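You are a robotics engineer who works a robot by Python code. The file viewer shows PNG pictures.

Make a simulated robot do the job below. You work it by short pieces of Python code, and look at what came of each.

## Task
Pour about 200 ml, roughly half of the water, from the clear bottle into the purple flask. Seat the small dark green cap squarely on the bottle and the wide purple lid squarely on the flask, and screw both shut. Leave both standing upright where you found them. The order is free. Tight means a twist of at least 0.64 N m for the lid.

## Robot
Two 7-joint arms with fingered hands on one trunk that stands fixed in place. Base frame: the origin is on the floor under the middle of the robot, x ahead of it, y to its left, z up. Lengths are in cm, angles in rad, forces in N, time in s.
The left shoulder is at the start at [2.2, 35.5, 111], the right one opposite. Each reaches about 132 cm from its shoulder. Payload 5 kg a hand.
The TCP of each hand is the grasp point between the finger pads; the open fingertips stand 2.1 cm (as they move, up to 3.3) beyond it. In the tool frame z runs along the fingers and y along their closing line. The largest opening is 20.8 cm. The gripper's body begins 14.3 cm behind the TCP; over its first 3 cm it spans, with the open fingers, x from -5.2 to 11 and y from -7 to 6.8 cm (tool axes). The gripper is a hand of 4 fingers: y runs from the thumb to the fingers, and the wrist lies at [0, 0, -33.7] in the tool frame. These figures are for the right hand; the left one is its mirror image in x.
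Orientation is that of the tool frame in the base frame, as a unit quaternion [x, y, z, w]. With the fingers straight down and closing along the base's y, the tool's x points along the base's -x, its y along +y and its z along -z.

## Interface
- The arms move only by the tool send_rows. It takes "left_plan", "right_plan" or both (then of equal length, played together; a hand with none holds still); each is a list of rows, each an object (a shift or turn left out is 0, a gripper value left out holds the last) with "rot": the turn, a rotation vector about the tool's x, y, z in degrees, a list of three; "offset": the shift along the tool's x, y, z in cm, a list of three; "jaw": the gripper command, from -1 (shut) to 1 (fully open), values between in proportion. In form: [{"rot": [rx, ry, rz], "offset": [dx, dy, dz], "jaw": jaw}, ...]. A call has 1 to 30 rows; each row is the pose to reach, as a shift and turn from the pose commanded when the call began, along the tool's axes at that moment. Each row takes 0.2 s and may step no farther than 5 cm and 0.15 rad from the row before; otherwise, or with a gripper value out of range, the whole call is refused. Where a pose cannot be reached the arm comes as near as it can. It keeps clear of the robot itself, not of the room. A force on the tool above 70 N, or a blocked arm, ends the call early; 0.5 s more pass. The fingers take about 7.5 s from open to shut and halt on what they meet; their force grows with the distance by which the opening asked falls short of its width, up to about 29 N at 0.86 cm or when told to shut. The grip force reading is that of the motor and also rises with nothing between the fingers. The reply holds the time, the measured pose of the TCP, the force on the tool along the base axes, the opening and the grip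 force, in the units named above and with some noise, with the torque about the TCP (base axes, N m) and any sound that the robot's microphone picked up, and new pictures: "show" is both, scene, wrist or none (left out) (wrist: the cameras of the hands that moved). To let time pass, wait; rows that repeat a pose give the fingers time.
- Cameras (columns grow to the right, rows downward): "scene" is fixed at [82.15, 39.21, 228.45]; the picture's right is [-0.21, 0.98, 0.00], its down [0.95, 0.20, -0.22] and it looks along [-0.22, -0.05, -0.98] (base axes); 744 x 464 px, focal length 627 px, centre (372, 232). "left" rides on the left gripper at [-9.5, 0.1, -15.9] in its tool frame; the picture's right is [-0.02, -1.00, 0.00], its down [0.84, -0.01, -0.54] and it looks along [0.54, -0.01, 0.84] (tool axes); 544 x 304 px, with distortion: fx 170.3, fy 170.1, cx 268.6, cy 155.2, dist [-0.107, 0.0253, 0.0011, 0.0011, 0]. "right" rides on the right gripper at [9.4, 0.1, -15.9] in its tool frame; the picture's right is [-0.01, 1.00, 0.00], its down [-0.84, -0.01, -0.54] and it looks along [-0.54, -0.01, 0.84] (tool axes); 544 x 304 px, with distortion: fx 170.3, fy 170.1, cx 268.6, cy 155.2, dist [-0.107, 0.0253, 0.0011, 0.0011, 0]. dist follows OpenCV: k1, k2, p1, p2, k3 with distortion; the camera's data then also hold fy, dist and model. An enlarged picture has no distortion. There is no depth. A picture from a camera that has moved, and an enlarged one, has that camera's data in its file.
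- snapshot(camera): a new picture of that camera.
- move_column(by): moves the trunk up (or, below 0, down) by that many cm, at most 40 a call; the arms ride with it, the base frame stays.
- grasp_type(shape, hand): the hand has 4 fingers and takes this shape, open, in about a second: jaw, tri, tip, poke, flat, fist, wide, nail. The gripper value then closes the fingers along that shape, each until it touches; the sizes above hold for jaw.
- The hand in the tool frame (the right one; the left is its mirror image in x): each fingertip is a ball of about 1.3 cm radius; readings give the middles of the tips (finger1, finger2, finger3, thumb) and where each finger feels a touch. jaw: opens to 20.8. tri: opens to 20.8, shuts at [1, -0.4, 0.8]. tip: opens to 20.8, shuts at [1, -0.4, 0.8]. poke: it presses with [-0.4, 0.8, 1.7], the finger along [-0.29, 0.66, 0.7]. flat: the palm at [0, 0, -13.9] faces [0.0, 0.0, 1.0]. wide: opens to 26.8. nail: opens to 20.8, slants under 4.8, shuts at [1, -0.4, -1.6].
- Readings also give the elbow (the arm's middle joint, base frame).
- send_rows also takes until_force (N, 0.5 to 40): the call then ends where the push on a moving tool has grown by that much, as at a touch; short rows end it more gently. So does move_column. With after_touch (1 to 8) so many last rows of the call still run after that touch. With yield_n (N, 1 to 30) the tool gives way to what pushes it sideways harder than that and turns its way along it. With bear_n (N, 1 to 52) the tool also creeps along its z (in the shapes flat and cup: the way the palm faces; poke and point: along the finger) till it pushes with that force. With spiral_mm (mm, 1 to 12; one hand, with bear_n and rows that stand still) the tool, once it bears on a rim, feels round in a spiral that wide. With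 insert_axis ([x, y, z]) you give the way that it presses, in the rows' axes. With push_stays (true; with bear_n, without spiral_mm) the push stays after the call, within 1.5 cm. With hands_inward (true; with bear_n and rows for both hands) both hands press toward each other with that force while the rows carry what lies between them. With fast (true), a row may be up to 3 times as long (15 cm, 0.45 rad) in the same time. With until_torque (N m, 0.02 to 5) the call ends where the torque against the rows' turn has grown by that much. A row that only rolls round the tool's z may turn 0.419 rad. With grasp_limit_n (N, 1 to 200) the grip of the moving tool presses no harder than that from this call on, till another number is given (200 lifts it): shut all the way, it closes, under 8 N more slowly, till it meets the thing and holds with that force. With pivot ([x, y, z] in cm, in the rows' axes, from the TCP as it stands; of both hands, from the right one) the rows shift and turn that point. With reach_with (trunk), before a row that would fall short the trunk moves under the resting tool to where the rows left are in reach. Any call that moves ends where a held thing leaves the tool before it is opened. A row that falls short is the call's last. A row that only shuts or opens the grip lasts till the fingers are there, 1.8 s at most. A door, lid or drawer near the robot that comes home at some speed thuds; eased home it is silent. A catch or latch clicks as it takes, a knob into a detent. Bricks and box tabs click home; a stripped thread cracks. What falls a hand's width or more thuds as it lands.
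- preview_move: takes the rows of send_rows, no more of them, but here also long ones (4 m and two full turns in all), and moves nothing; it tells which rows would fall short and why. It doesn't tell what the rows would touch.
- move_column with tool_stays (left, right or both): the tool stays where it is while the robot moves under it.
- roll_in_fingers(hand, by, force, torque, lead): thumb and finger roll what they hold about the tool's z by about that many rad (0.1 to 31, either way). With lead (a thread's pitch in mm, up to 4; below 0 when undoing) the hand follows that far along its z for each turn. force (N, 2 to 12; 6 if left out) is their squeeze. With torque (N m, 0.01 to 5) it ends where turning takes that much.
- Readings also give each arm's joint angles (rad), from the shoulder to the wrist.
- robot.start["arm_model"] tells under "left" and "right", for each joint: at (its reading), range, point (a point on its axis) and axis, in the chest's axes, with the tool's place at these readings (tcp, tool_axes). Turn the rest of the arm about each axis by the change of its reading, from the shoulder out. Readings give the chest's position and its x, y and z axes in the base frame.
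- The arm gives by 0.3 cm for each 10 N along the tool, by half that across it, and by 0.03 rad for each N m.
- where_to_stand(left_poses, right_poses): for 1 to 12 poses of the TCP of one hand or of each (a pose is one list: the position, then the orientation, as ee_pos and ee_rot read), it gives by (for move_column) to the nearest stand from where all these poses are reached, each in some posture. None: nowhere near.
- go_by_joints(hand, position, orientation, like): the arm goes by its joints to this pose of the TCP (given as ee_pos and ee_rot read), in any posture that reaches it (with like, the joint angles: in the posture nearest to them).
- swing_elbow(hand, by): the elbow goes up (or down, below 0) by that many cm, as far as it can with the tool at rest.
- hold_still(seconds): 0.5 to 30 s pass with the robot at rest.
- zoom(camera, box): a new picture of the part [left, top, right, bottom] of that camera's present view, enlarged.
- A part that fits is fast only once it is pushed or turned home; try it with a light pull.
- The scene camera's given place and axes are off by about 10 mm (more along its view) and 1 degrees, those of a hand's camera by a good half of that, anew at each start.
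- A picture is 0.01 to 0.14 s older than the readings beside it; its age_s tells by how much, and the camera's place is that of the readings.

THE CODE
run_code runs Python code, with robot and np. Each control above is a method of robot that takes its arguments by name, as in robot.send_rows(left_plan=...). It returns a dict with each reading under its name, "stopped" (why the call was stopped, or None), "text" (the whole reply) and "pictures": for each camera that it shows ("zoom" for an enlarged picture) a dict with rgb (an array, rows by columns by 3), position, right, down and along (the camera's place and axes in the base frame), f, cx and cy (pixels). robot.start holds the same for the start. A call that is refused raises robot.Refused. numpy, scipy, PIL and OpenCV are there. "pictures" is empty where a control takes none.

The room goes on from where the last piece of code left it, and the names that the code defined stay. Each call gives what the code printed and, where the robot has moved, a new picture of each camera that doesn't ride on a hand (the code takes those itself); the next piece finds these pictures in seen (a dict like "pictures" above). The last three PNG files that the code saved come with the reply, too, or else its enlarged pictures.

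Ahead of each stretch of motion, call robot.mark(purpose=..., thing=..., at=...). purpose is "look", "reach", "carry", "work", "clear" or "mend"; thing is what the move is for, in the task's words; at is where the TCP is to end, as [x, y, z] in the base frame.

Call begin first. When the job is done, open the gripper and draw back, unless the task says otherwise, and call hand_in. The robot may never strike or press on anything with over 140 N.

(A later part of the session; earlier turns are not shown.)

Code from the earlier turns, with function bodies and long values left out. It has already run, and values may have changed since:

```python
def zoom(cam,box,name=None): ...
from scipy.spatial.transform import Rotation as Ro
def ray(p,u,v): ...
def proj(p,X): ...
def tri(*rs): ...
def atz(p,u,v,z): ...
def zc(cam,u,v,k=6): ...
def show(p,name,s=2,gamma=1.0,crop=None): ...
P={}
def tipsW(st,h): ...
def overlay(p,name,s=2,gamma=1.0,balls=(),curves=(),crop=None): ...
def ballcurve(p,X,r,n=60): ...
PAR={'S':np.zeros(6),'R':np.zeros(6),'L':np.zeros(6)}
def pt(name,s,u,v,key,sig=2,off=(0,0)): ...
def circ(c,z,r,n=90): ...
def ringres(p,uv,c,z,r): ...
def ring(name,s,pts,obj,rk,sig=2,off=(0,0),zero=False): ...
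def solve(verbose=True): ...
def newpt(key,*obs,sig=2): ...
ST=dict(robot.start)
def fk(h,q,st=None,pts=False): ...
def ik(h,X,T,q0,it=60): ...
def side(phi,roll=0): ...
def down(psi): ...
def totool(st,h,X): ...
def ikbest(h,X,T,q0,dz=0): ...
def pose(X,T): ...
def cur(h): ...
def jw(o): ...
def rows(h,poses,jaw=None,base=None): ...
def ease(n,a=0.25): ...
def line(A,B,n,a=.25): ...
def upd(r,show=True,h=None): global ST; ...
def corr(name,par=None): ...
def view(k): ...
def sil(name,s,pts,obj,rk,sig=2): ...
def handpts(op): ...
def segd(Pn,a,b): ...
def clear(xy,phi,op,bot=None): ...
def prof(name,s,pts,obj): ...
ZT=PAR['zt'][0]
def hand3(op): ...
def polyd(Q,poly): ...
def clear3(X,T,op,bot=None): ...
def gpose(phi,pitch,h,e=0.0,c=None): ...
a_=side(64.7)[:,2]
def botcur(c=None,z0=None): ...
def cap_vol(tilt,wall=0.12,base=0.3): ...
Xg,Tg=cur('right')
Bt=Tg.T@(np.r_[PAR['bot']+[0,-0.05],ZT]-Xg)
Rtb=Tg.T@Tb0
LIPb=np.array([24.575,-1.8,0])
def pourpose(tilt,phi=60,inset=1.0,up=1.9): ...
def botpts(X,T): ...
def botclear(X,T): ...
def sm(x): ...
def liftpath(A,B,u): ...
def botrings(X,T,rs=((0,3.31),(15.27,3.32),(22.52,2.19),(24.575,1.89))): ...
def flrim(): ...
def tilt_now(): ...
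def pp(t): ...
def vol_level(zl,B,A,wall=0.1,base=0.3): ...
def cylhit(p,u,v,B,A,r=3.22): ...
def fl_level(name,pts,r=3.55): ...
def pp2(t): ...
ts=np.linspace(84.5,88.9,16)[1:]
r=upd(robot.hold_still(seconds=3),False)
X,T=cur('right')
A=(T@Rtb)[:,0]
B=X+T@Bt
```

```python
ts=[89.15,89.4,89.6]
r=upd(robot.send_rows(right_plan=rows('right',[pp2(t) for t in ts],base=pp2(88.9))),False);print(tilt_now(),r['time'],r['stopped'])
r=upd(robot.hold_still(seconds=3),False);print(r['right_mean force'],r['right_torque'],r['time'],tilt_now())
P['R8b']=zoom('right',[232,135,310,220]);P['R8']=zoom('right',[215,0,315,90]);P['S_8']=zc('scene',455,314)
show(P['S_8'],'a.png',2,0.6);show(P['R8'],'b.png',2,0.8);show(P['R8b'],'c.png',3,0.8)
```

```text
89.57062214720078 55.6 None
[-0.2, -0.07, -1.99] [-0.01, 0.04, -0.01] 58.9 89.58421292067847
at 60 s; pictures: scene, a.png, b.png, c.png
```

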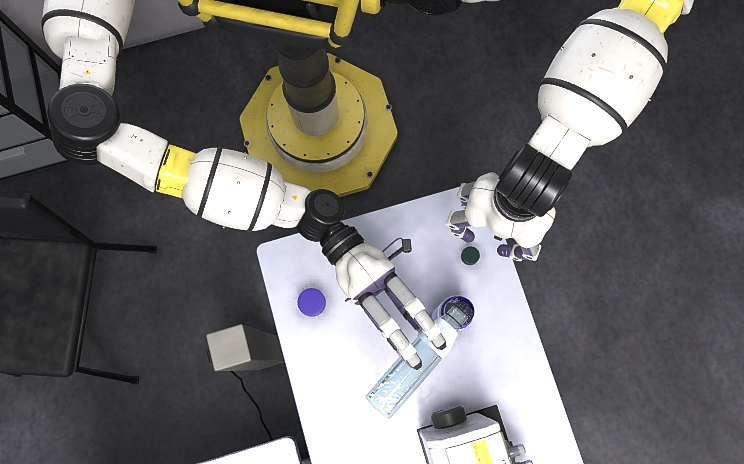

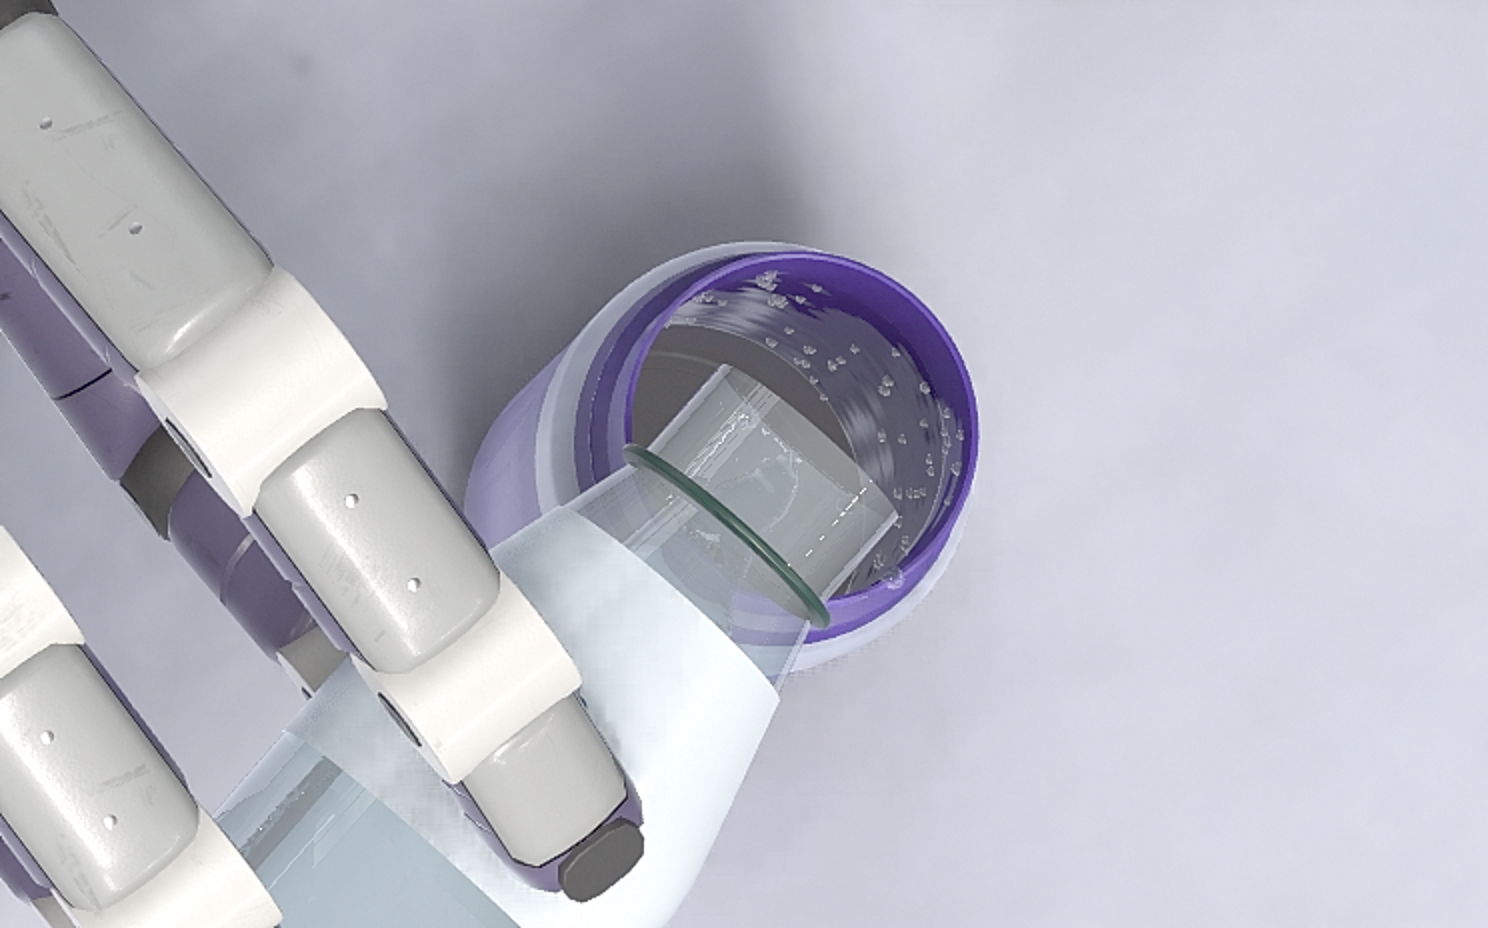

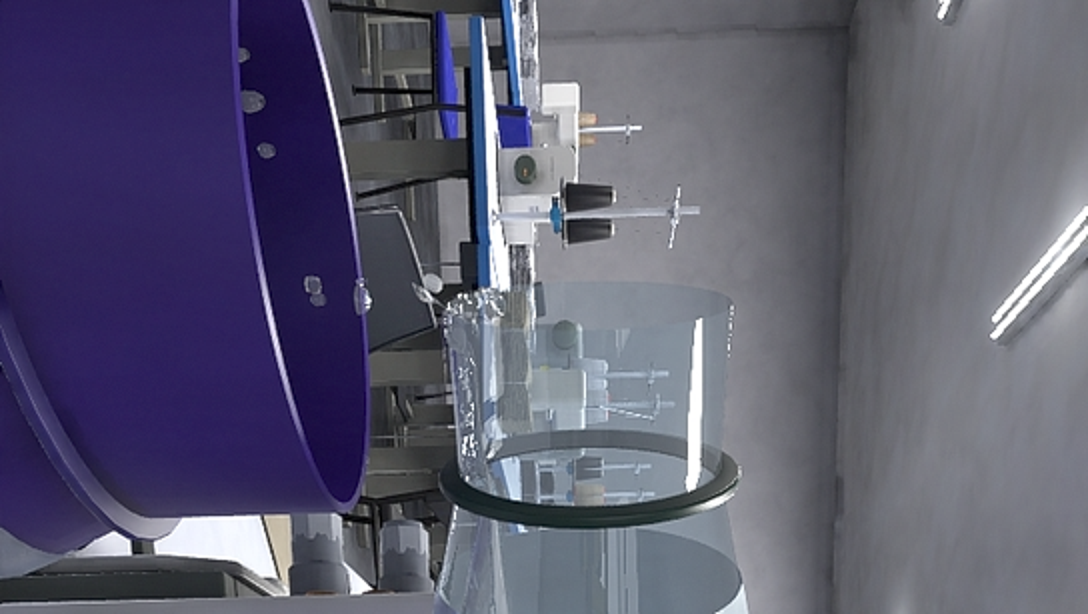

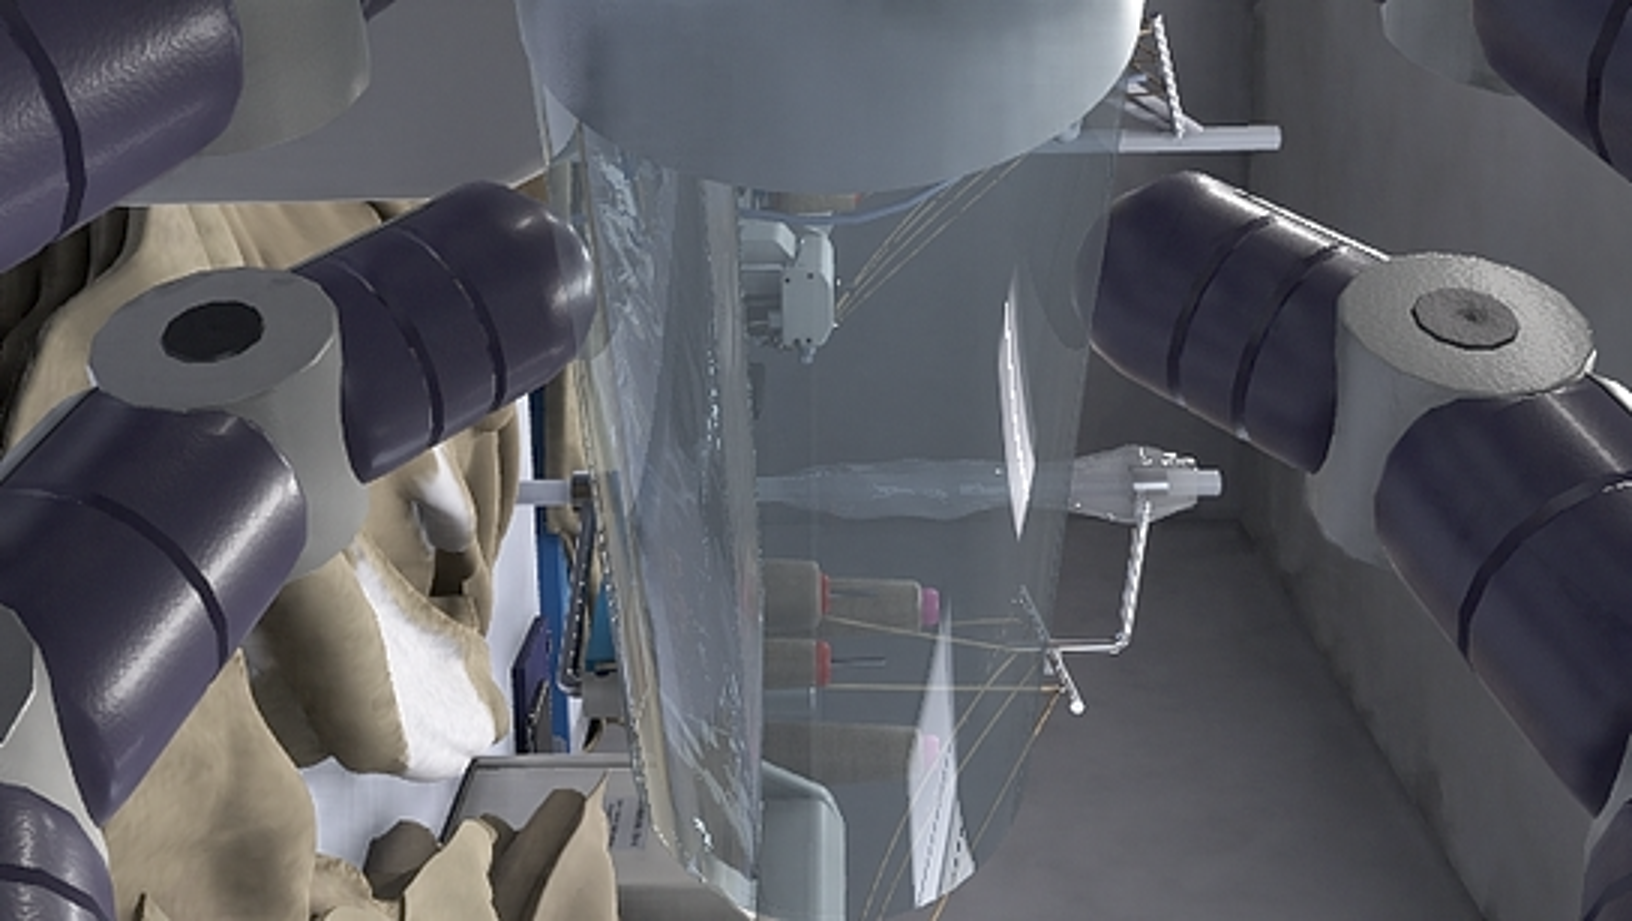

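```python
def pp3(t):
    X,T=pp(t);return X-side(60)[:,1]*0.6,T
ts=89.6+(76-89.6)*ease(8,.3)
r=upd(robot.send_rows(right_plan=rows('right',[pp3(t) for t in ts],base=pp2(89.6))),False);print(tilt_now(),r['time'],r['stopped'])
PL=(Xg-1.5*a_+[0,0,0.8],Tg)
A0=cur('right')
path=[liftpath(PL,A0,1-(i+1)/26) for i in range(26)]
print(np.min([np.r_[clear3(X,T,5.8)[[0,2,3]],botclear(X,T)] for X,T in path],0))
CH=(np.r_[PAR['cap'],ZT+2.15+3.0],down(-10))
pathL=line(cur('left'),CH,26,.3)
pv=robot.preview_move(right_plan=rows('right',path),left_plan=rows('left',pathL))['text'];print(pv)
if pv.startswith('every'):
    robot.mark(purpose='carry',thing='clear bottle',at=[float(v) for v in PL[0]-[0,0,.8]])
    r=upd(robot.send_rows(right_plan=rows('right',path),left_plan=rows('left',pathL,jw(3.6))))
    st9=dict(ST);print(tilt_now())
    P['R9_bot']=zoom('right',[195,0,345,220]);P['L9_cap']=zoom('left',[215,100,315,190]);P['R9_w']=zoom('right',[232,135,310,220])
    overlay(corr('R9_bot'),'a.png',3,0.8,curves=botrings(*cur('right')));show(P['R9_w'],'c.png',3,0.8)
    overlay(corr('L9_cap'),'b.png',3,0.8,curves=[circ(PAR['cap'],ZT+1.84,2.17)]+[ballcurve(corr('L9_cap'),x,1.3) for x in tipsW(ST,'left')])
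```

```text
76.0361033445534 63.1 None
[1.25 2.34 2.03 1.44 1.99]
every row is in reach
left fingertips at the last pose, as now bent (base frame): [[48.2, 53.6, 80.6], [53.9, 52.6, 80.6], [55.2, 60.0, 80.6], [49.5, 61.1, 80.6]]
right fingertips at the last pose, as now bent (base frame): [[87.8, 51.9, 93.7], [87.5, 50.9, 88.0], [79.9, 54.4, 88.0], [80.3, 55.4, 93.8]]
time: 68.9
left_ee_pos: [51.74, 56.83, 81.34]
left_ee_rot: [0.996, -0.089, -0.001, 0.0]
left_wrist_force: [0.9, 0.7, 0.1]
left_torque: [-0.01, 0.0, 0.02]
left_opening: 3.53
left_gripper_force: 0.1
left_shape: jaw
left_fingertips: [[-2.93, 3.04, 0.91], [2.89, 2.95, 0.89], [2.87, -3.08, 0.84], [-2.86, -3.09, 0.83]]
left_joint angles: [-0.326, 2.29, 0.023, 2.128, -1.1, 0.937, 1.927]
left_elbow: [16.69, 73.81, 141.44]
right_ee_pos: [83.55, 52.5, 90.93]
right_ee_rot: [0.648, 0.409, 0.542, -0.346]
right_wrist_force: [0.5, -0.2, -1.5]
right_torque: [0.02, -0.03, 0.0]
right_opening: 5.83
right_gripper_force: 22.5
right_shape: jaw
right_fingertips: [[2.85, 4.24, 0.84], [-3.02, 4.24, 0.84], [-2.85, -4.0, 0.76], [3.05, -4.02, 0.78]]
right_touch: [[2.79, 3.23, 0.66], [-2.88, 3.33, 0.89], [-2.95, -3.06, 0.91], [2.95, -3.19, 0.79]]
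right_joint angles: [1.398, -0.229, -1.621, 0.984, 0.531, -0.115, 2.489]
right_elbow: [50.17, -20.32, 102.23]
left joints allow a turn about the tool's z of: [5.061, -1.222]
right joints allow a turn about the tool's z of: [1.745, -2.793]
chest position: [0.23, -0.11, 111.15]
0.11427857623596747
at 69 s; pictures: scene, a.png, c.png, b.png
```

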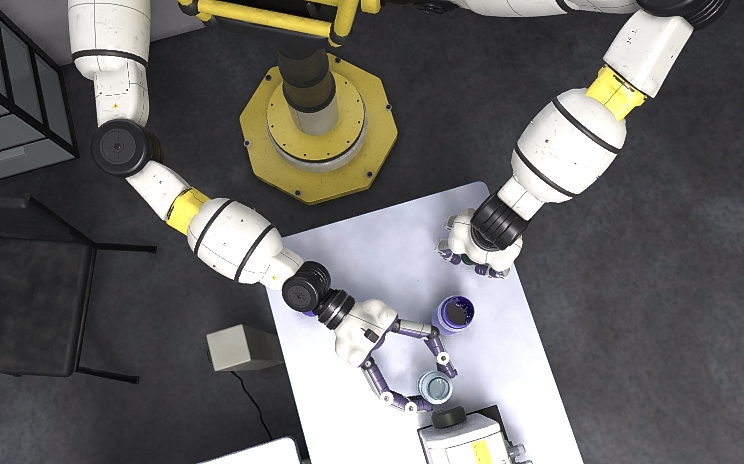

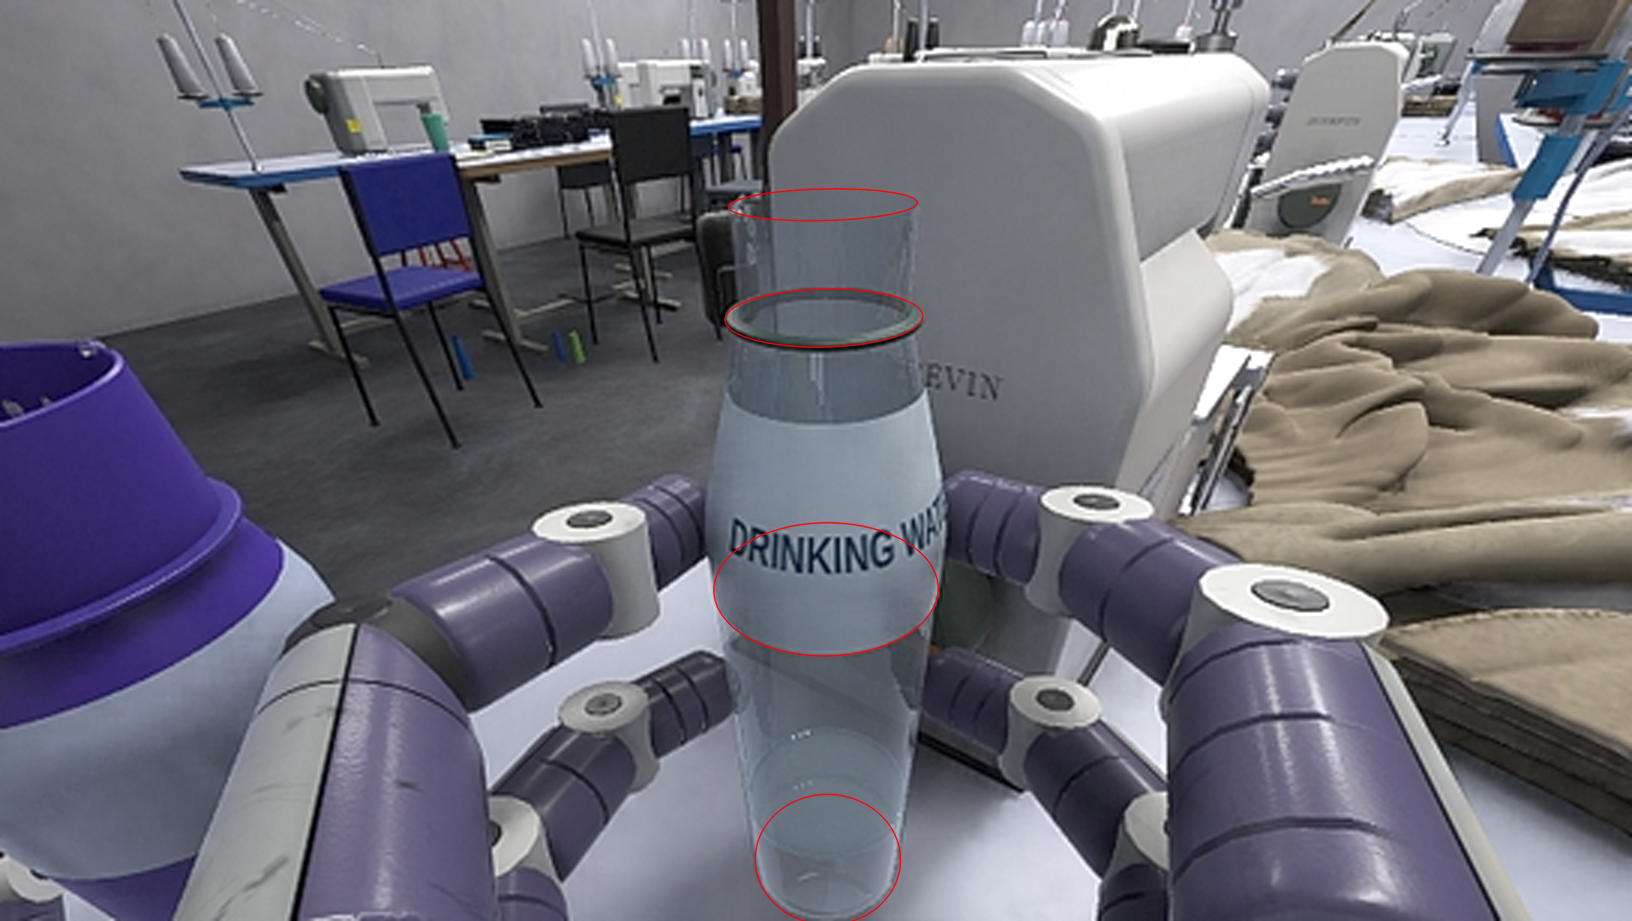

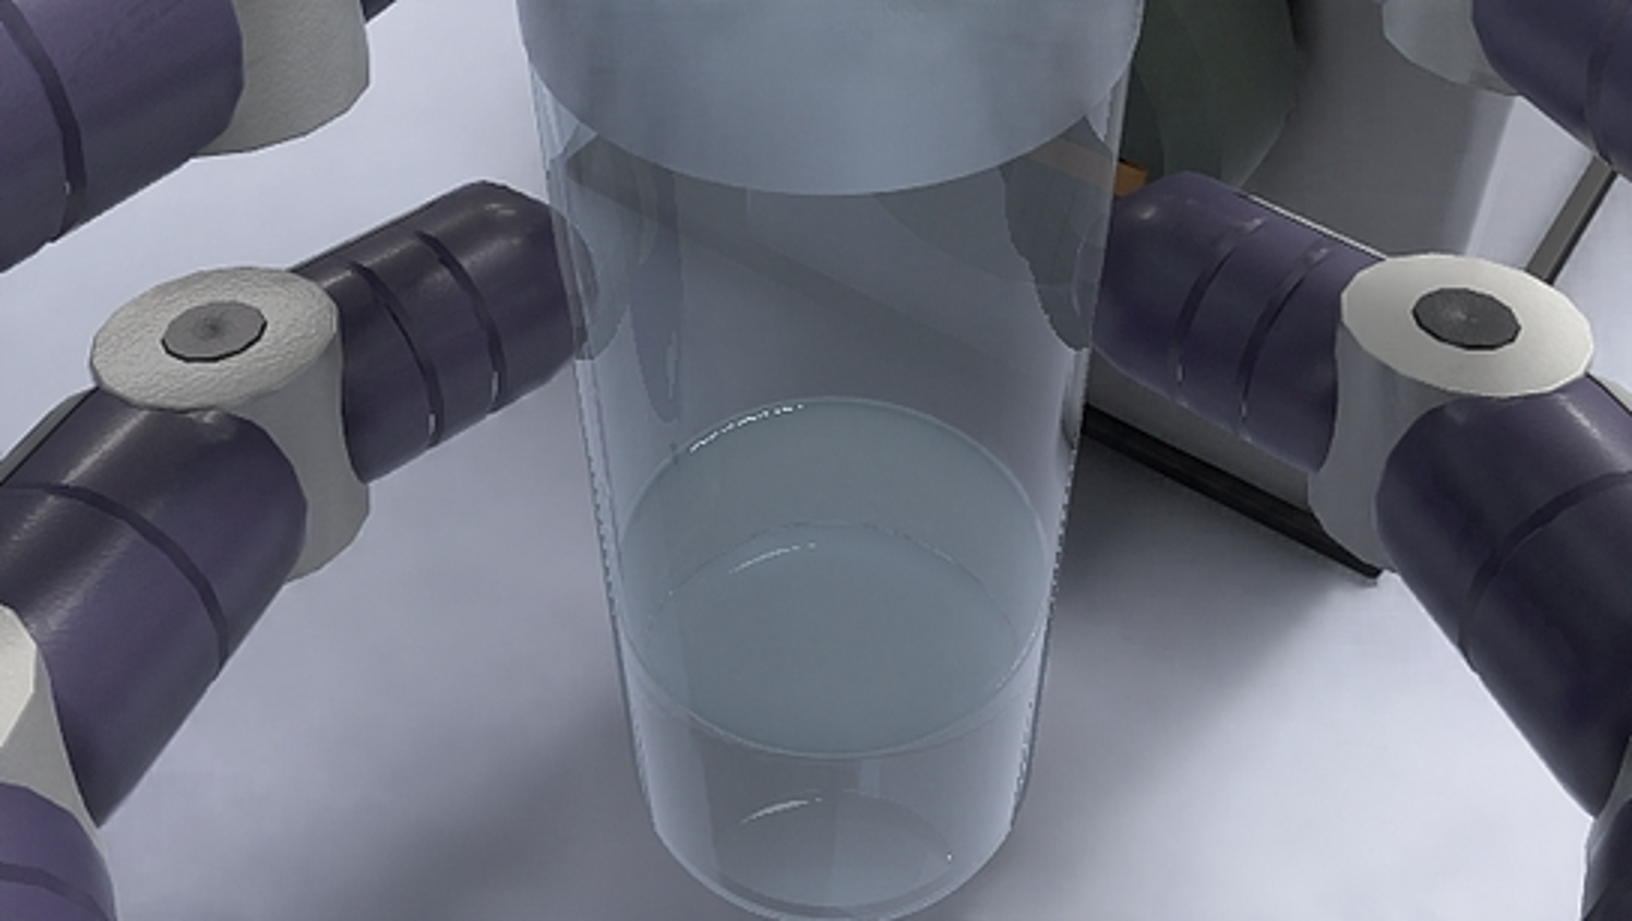

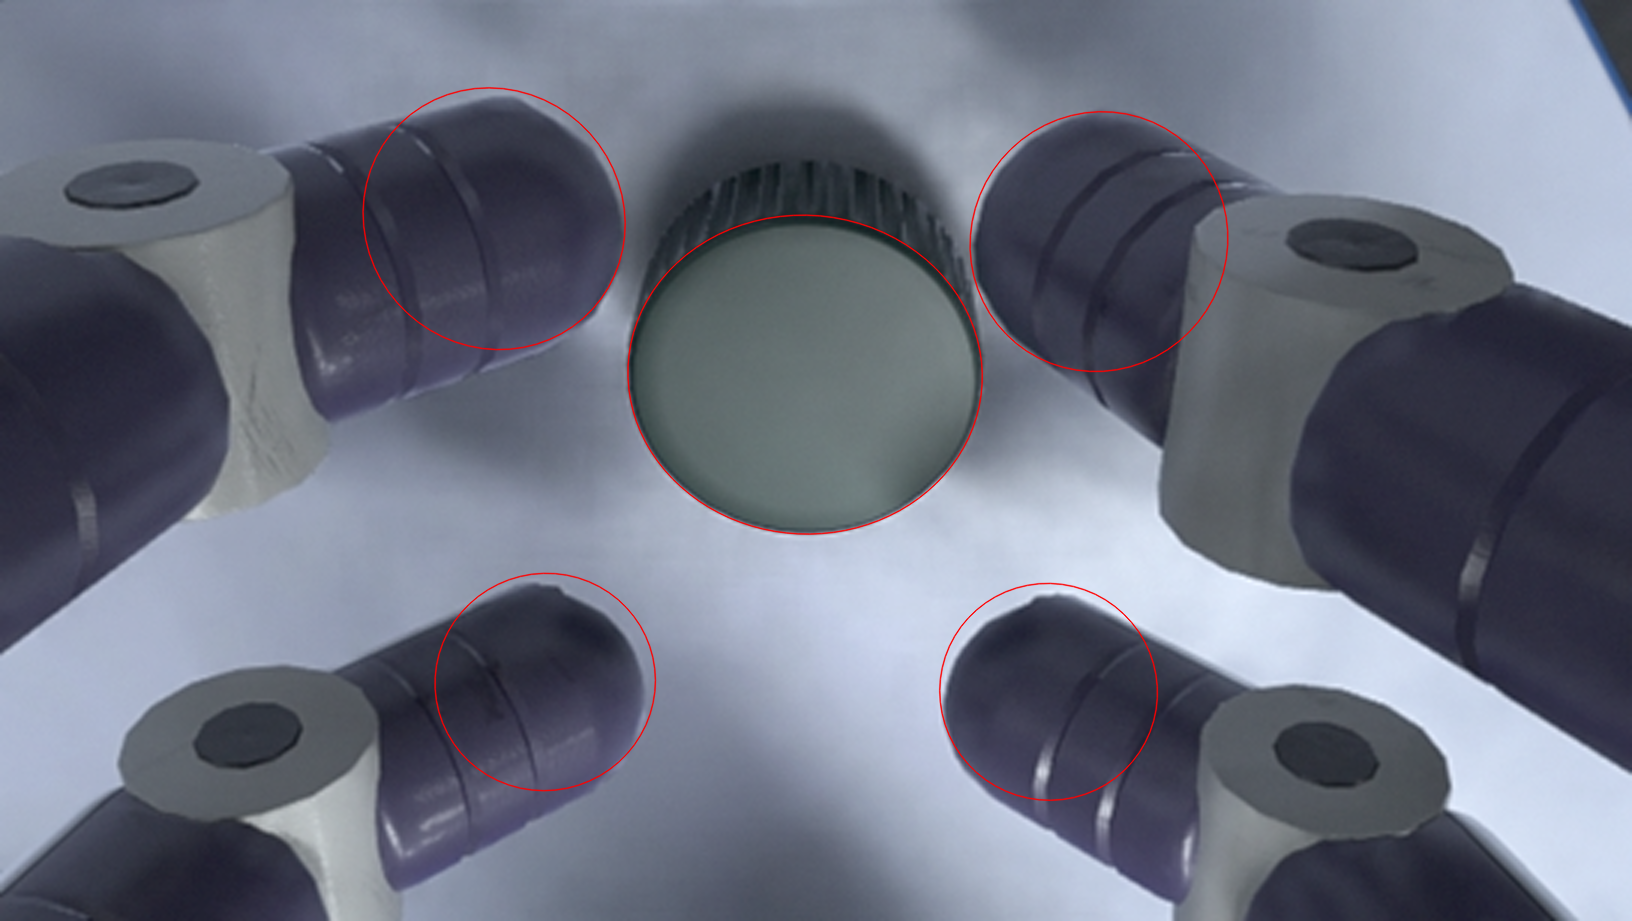

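```python
X,T=cur('right');A=(T@Rtb)[:,0];B=X+T@Bt
lv=[(cylhit(corr('R9_w'),uv[0]/3,uv[1]/3,B,A)[k]-B)@A for uv,k in [((835,756),0),((828,397),1)]]
print(lv,'poured',np.pi*3.2**2*(11.84-np.mean(lv)))
r=upd(robot.send_rows(right_plan=rows('right',[(X-[0,0,0.12*(i+1)],T) for i in range(8)]),until_force=2.5),h='right')
robot.mark(purpose='reach',thing='small dark green cap',at=[51.76,56.91,float(ZT+2.3)])
XL,TL=cur('left');print(XL,Ro.from_matrix(down(-10).T@TL).as_rotvec(degrees=True))
tgt=np.r_[PAR['cap'],ZT+2.55]
pl=line((XL,TL),(tgt,down(-10)),6,.3)+[(tgt-[0,0,.1*(i+1)],down(-10)) for i in range(7)]
r=upd(robot.send_rows(left_plan=rows('left',pl),until_force=2.5),h='left')
P['L10_cap']=zoom('left',[215,100,315,190])
overlay(corr('L10_cap'),'b.png',3,0.8,curves=[circ(PAR['cap'],ZT+1.84,2.17)]+[ballcurve(corr('L10_cap'),x,1.3) for x in tipsW(ST,'left')])
```

```text
[np.float64(5.135543580182551), np.float64(4.993550744295866)] poured 217.96569968489905
time: 70.8
right_ee_pos: [83.52, 52.52, 90.54]
right_ee_rot: [0.646, 0.41, 0.542, -0.346]
right_wrist_force: [0.8, 0.8, -0.3]
right_torque: [-0.05, -0.01, 0.01]
right_opening: 5.83
right_gripper_force: 21.8
right_shape: jaw
right_fingertips: [[2.85, 4.24, 0.84], [-3.02, 4.24, 0.84], [-2.85, -4.0, 0.76], [3.05, -4.02, 0.78]]
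right_touch: [[2.88, 3.14, 0.7], [-2.89, 3.29, 0.94], [-2.95, -3.12, 0.95], [2.96, -3.17, 0.77]]
right_joint angles: [1.389, -0.23, -1.618, 0.981, 0.525, -0.115, 2.48]
right_elbow: [50.03, -20.33, 101.77]
right joints allow a turn about the tool's z of: [1.745, -2.967]
chest position: [0.2, -0.12, 111.15]
stopped in row 7 (right hand): the force on the tool changed by as much as was asked; the commanded pose now lies on the row's line, as far along as the tool got
[51.73 56.83 81.37] [0.    0.    0.212]
time: 74.2
left_ee_pos: [51.72, 56.78, 78.34]
left_ee_rot: [0.996, -0.089, 0.0, 0.001]
left_wrist_force: [0.4, -0.6, 0.1]
left_torque: [-0.01, -0.02, 0.0]
left_opening: 3.58
left_gripper_force: 0.1
left_shape: jaw
left_fingertips: [[-2.91, 3.13, 0.84], [2.92, 3.05, 0.8], [2.87, -3.08, 0.84], [-2.86, -3.09, 0.83]]
left_touch: [-, [3.12, 2.95, 2.37], -, -]
left_joint angles: [-0.384, 2.29, 0.017, 2.131, -1.14, 0.883, 1.95]
left_elbow: [18.53, 73.8, 140.6]
left joints allow a turn about the tool's z of: [5.061, -1.222]
chest position: [0.2, -0.12, 111.15]
stopped in row 13 (left hand): the force on the tool changed by as much as was asked; the commanded pose now lies on the row's line, as far along as the tool got
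at 74 s; pictures: scene, b.png
```

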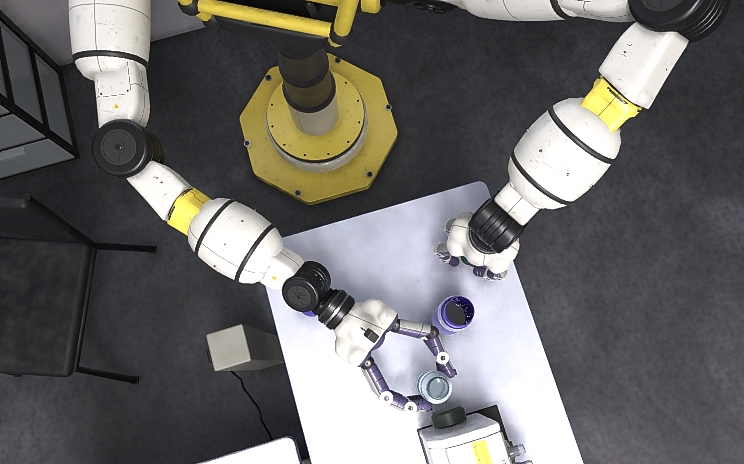

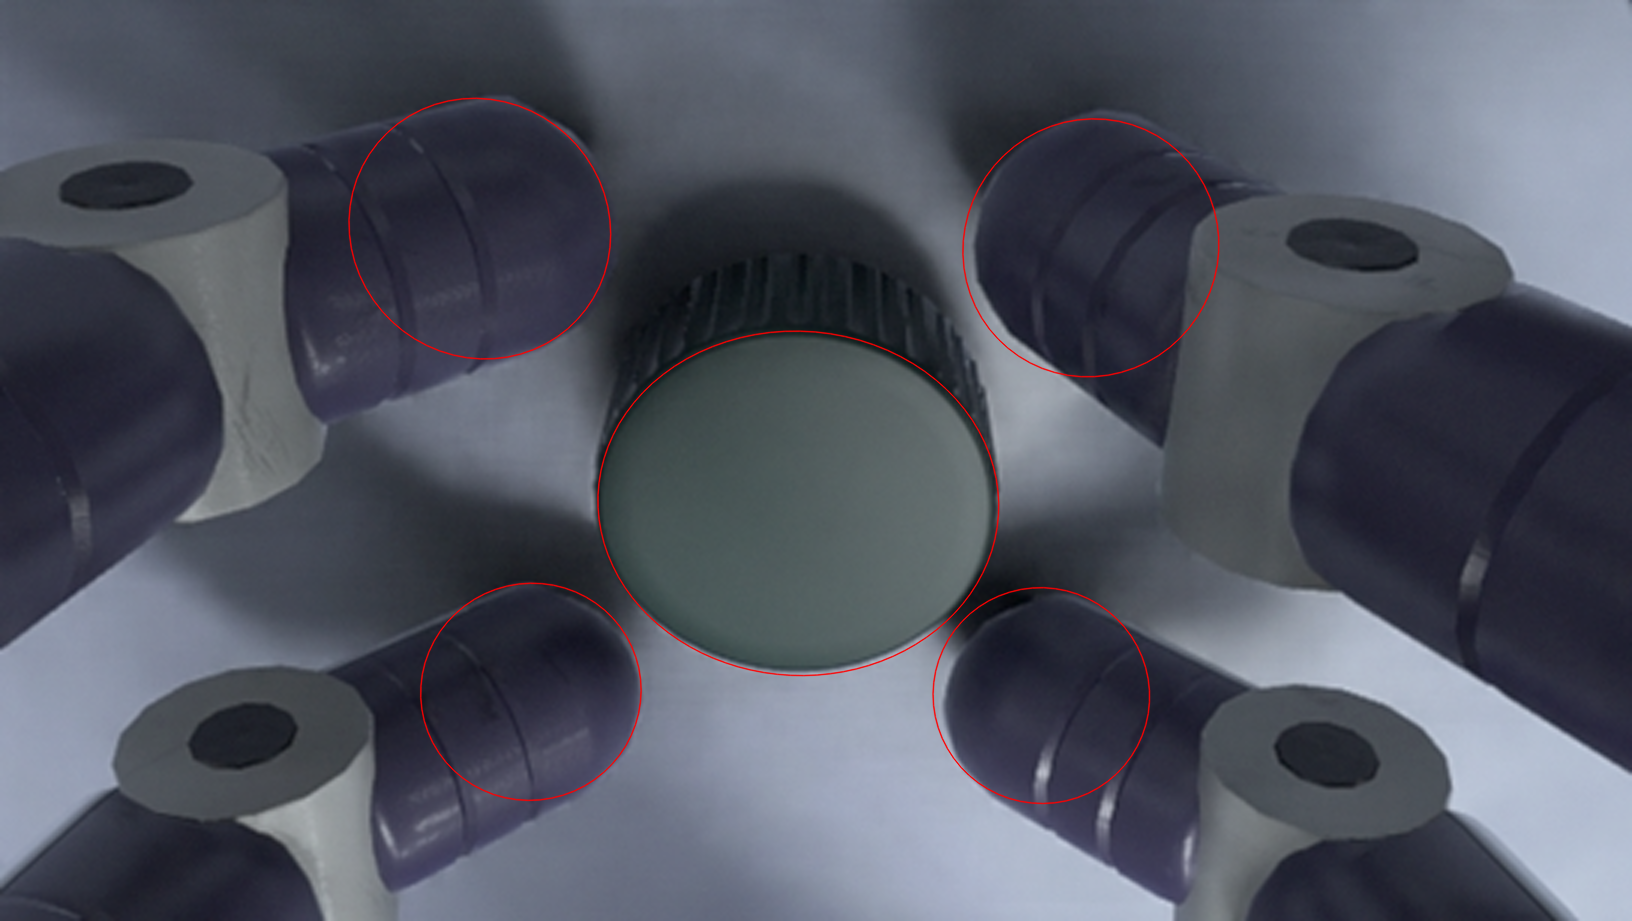

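```python
XL,TL=cur('left')
d=TL.T@np.array([0.02,0.1,0.08])
r=upd(robot.send_rows(left_plan=[{'offset':list(map(float,d)),'jaw':-1}]*3,grasp_limit_n=20),h='left')
P['L11_cap']=zoom('left',[215,100,315,190])
overlay(corr('L11_cap'),'b.png',3,0.8,curves=[circ(PAR['cap'],ZT+1.84,2.17)])
show(robot.snapshot(camera='right')['pictures']['right'],'a.png',2.5,.8)
```

```text
time: 75.3
left_ee_pos: [51.79, 57.06, 78.36]
left_ee_rot: [0.996, -0.089, 0.0, 0.0]
left_wrist_force: [0.5, 0.5, -0.5]
left_mean force: [0.14, -0.15, 0.04]
left_torque: [-0.02, -0.01, 0.01]
left_opening: 0.98
left_gripper_force: 0.1
left_shape: jaw
left_fingertips: [[-2.94, 1.81, 0.82], [2.83, 1.81, 0.83], [2.92, -1.84, 0.76], [-2.88, -1.72, 0.82]]
left_joint angles: [-0.382, 2.288, 0.016, 2.129, -1.14, 0.885, 1.948]
left_elbow: [18.36, 73.66, 140.57]
left joints allow a turn about the tool's z of: [5.061, -1.222]
chest position: [0.2, -0.12, 111.15]
at 75 s; pictures: scene, b.png, a.png
```

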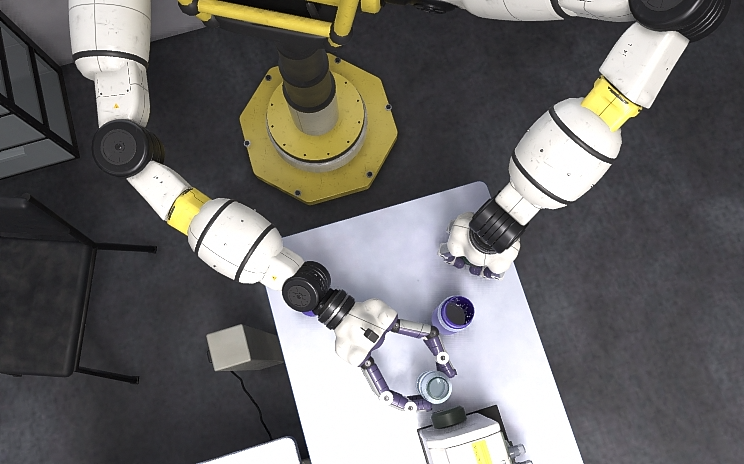

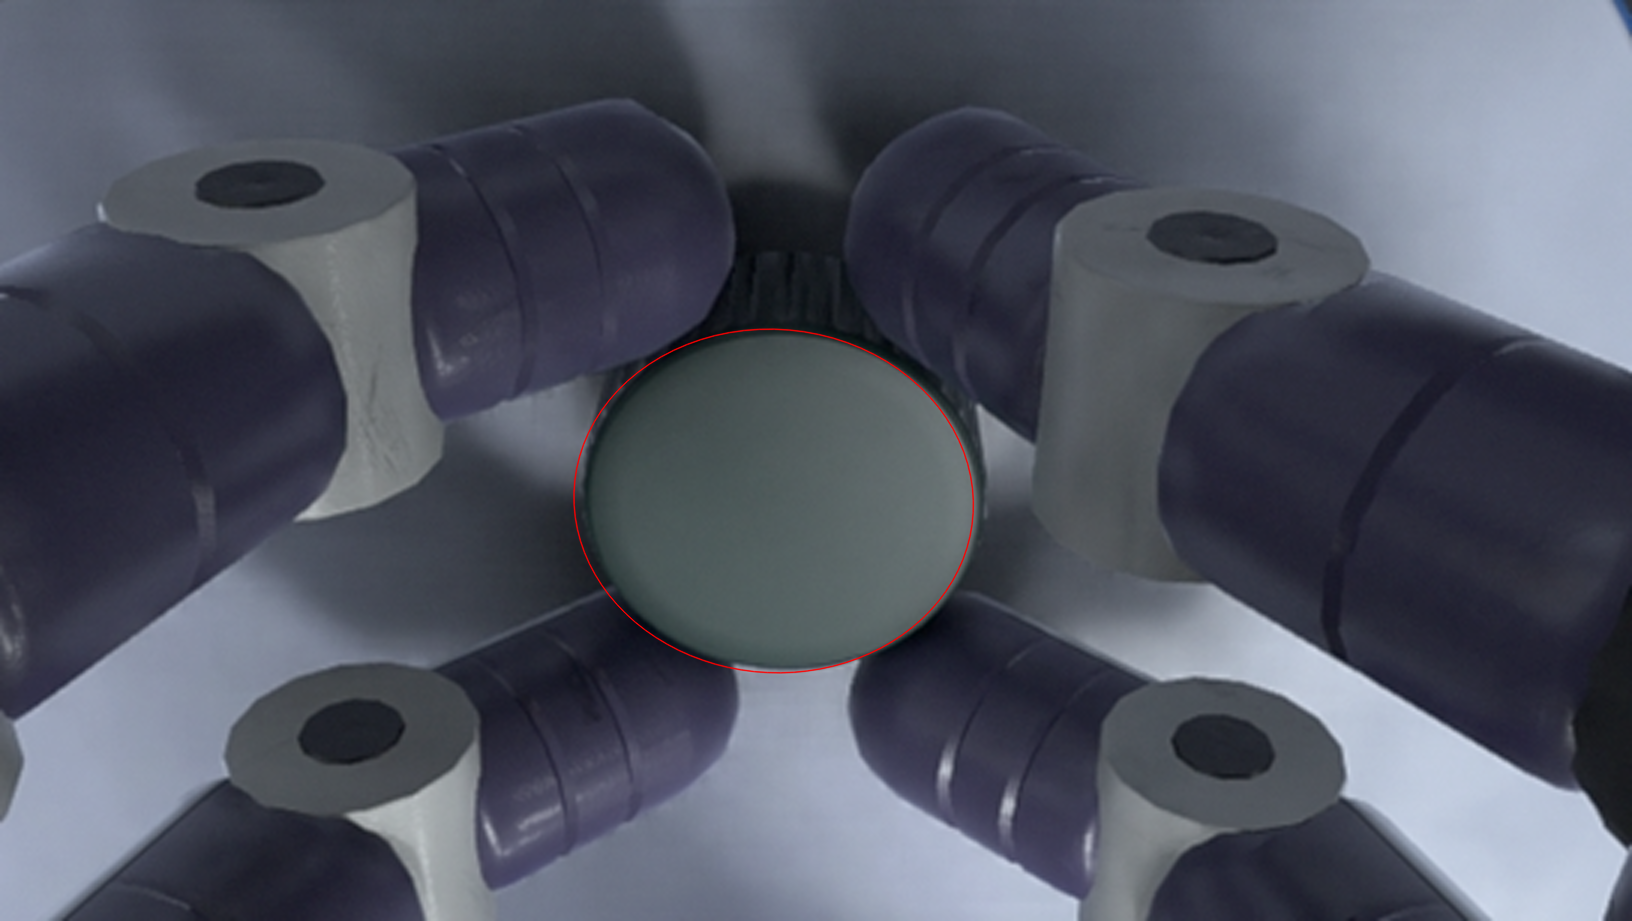

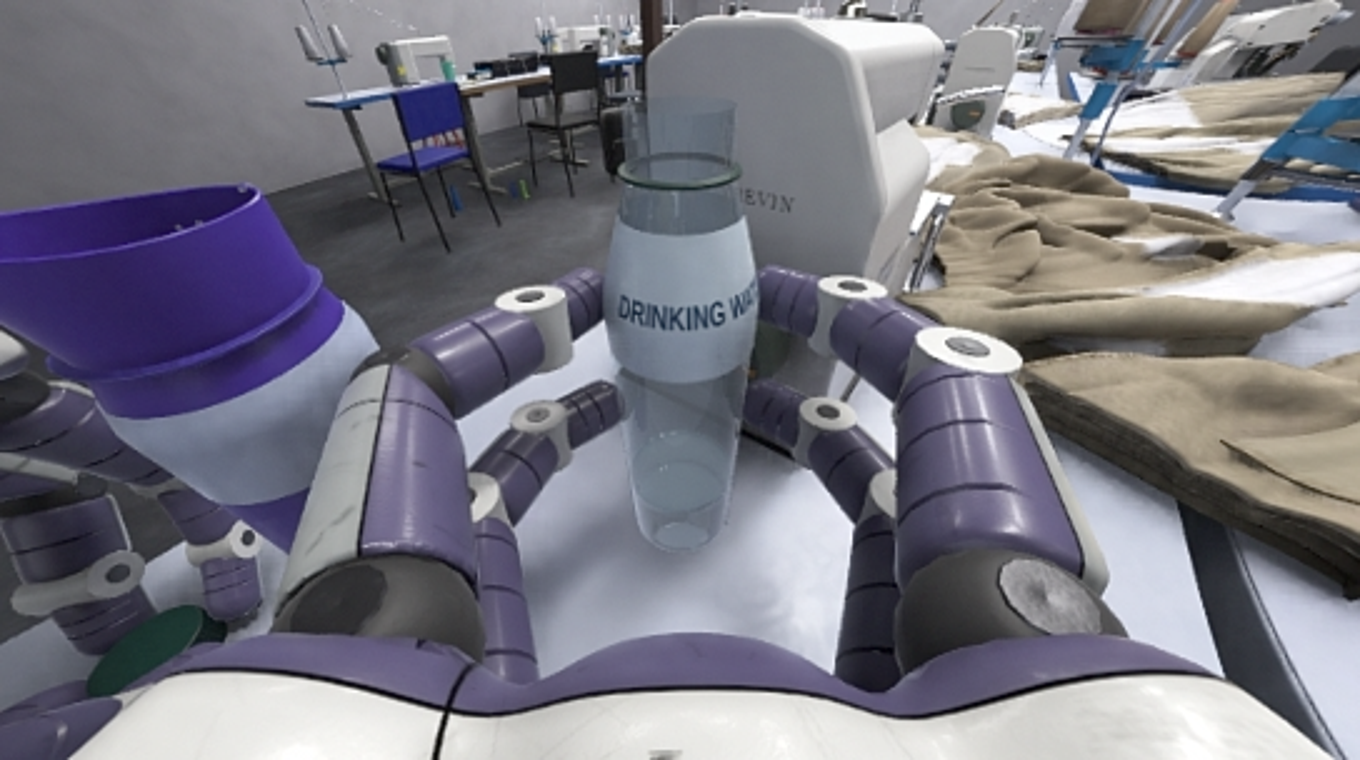

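```python
r=upd(robot.send_rows(left_plan=[{'jaw':-1}]*2),h='left')
P['L11_cap']=zoom('left',[215,100,315,190])
overlay(corr('L11_cap'),'b.png',3,0.8,curves=[circ(PAR['cap'],ZT+1.84,2.17)])
```

```text
time: 76.2
left_ee_pos: [51.79, 57.06, 78.36]
left_ee_rot: [0.996, -0.089, 0.0, 0.001]
left_wrist_force: [0.0, -0.8, 0.0]
left_mean force: [0.06, -0.11, 0.67]
left_torque: [-0.04, 0.0, -0.04]
left_opening: 0.0
left_gripper_force: 20.2
left_shape: jaw
left_fingertips: [[-2.87, 1.17, 0.77], [2.92, 0.94, 0.74], [2.95, -1.11, 0.74], [-2.96, -0.91, 0.74]]
left_touch: [-, [2.29, 0.46, 0.55], [2.24, -0.54, 0.7], -]
left_joint angles: [-0.38, 2.288, 0.014, 2.129, -1.14, 0.885, 1.946]
left_elbow: [18.36, 73.66, 140.57]
left joints allow a turn about the tool's z of: [5.061, -1.222]
chest position: [0.2, -0.12, 111.15]
at 76 s; pictures: scene, b.png
```

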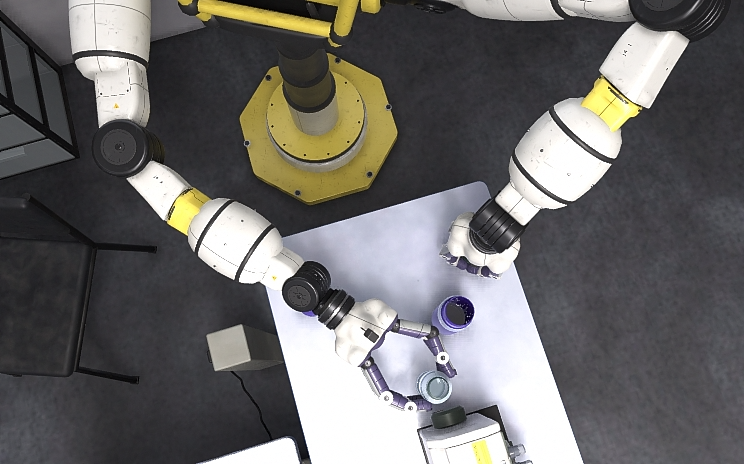

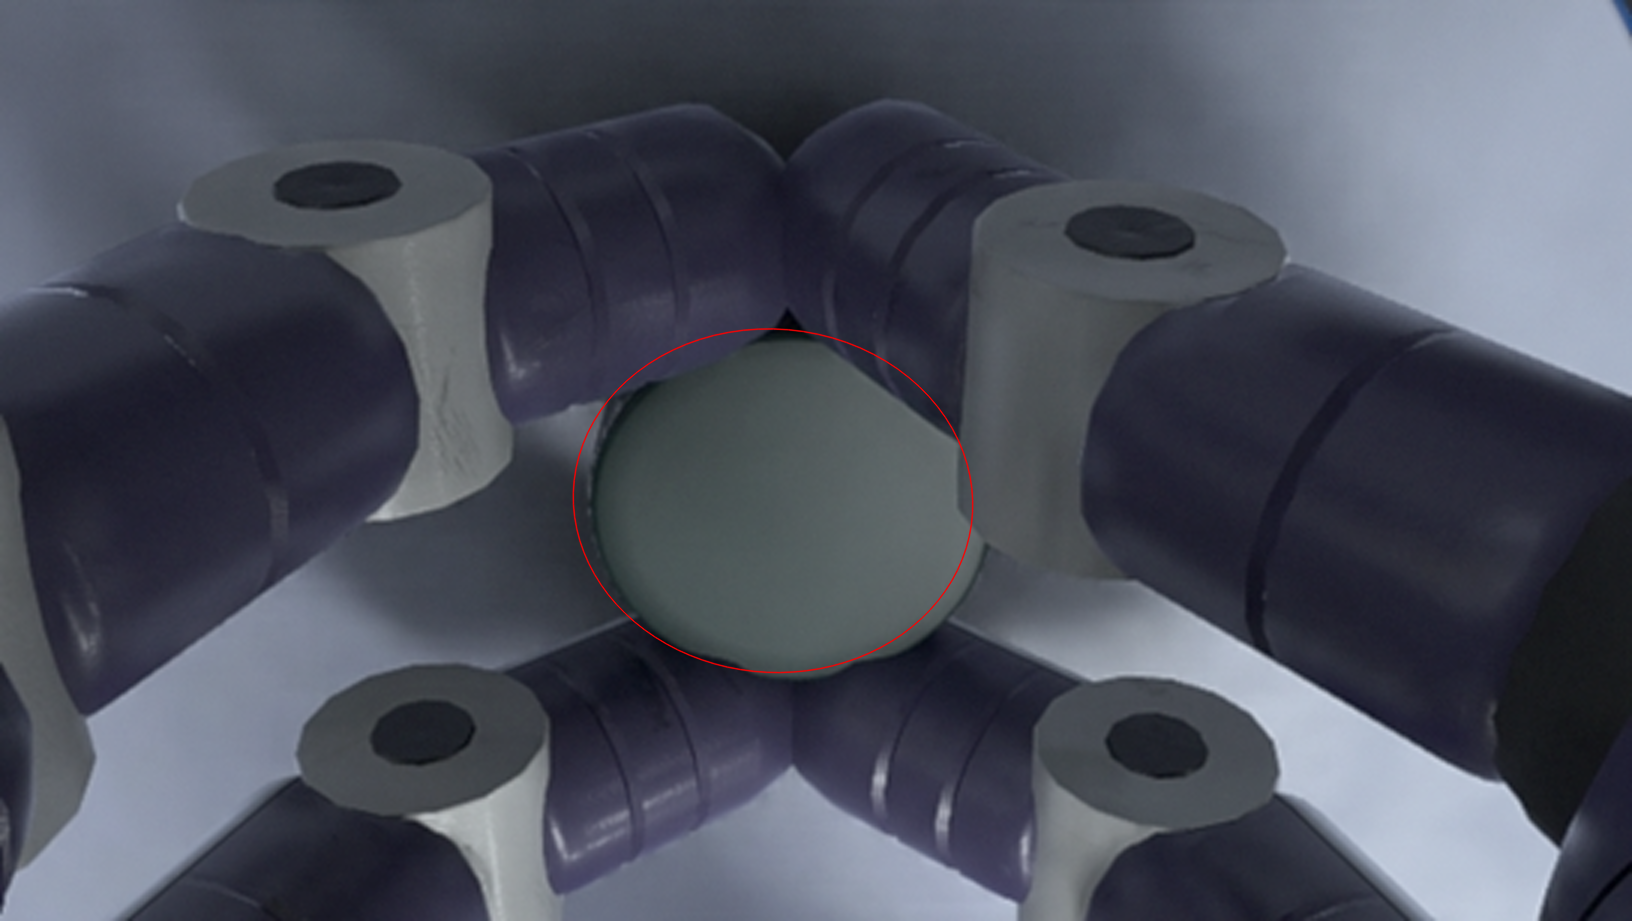

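```python
XL,TL=cur('left')
robot.mark(purpose='mend',thing='small dark green cap',at=[float(v) for v in XL+[0,0,2.4]])
r=upd(robot.send_rows(left_plan=[{'jaw':jw(3)}]+[{'offset':[0,0,-z]} for z in (0.4,1.1,1.9,2.4)]),False)
r=upd(robot.grasp_type(shape='tri',hand='left'),h='left')
tri0=np.array(ST['left_fingertips'])
r=upd(robot.send_rows(left_plan=[{'jaw':jw(6.5)}]*3),h='left')
P['L12']=zoom('left',[180,80,360,210])
overlay(corr('L12'),'b.png',3,0.8,curves=[circ(PAR['cap'],ZT+1.84,2.17)])
```

```text
time: 79.0
left_ee_pos: [51.79, 57.09, 80.77]
left_ee_rot: [0.996, -0.089, 0.0, 0.0]
left_wrist_force: [-0.2, -0.3, -0.1]
left_torque: [-0.04, 0.01, -0.02]
left_opening: 19.3
left_gripper_force: 0.1
left_shape: tri
left_fingertips: [[-2.88, 11.55, 0.99], [2.93, 11.52, 0.89], [2.92, -11.44, 0.91], [-2.97, -11.47, 0.84]]
left_joint angles: [-0.335, 2.29, 0.016, 2.126, -1.107, 0.925, 1.925]
left_elbow: [16.93, 73.72, 141.55]
chest position: [0.2, -0.12, 111.15]
time: 82.6
left_ee_pos: [51.79, 57.08, 80.77]
left_ee_rot: [0.996, -0.089, 0.0, 0.0]
left_wrist_force: [0.2, 0.6, 0.1]
left_mean force: [-0.04, 0.04, -0.09]
left_torque: [-0.01, -0.01, 0.01]
left_opening: 6.54
left_gripper_force: 0.0
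left_shape: tri
left_fingertips: [[-2.97, 4.53, 0.74], [2.93, 4.51, 0.82], [2.88, -4.53, 0.81], [-2.92, -4.44, 0.82]]
left_joint angles: [-0.335, 2.29, 0.016, 2.126, -1.107, 0.925, 1.925]
left_elbow: [16.93, 73.72, 141.55]
left joints allow a turn about the tool's z of: [5.061, -1.222]
chest position: [0.2, -0.12, 111.15]
at 83 s; pictures: scene, b.png
```

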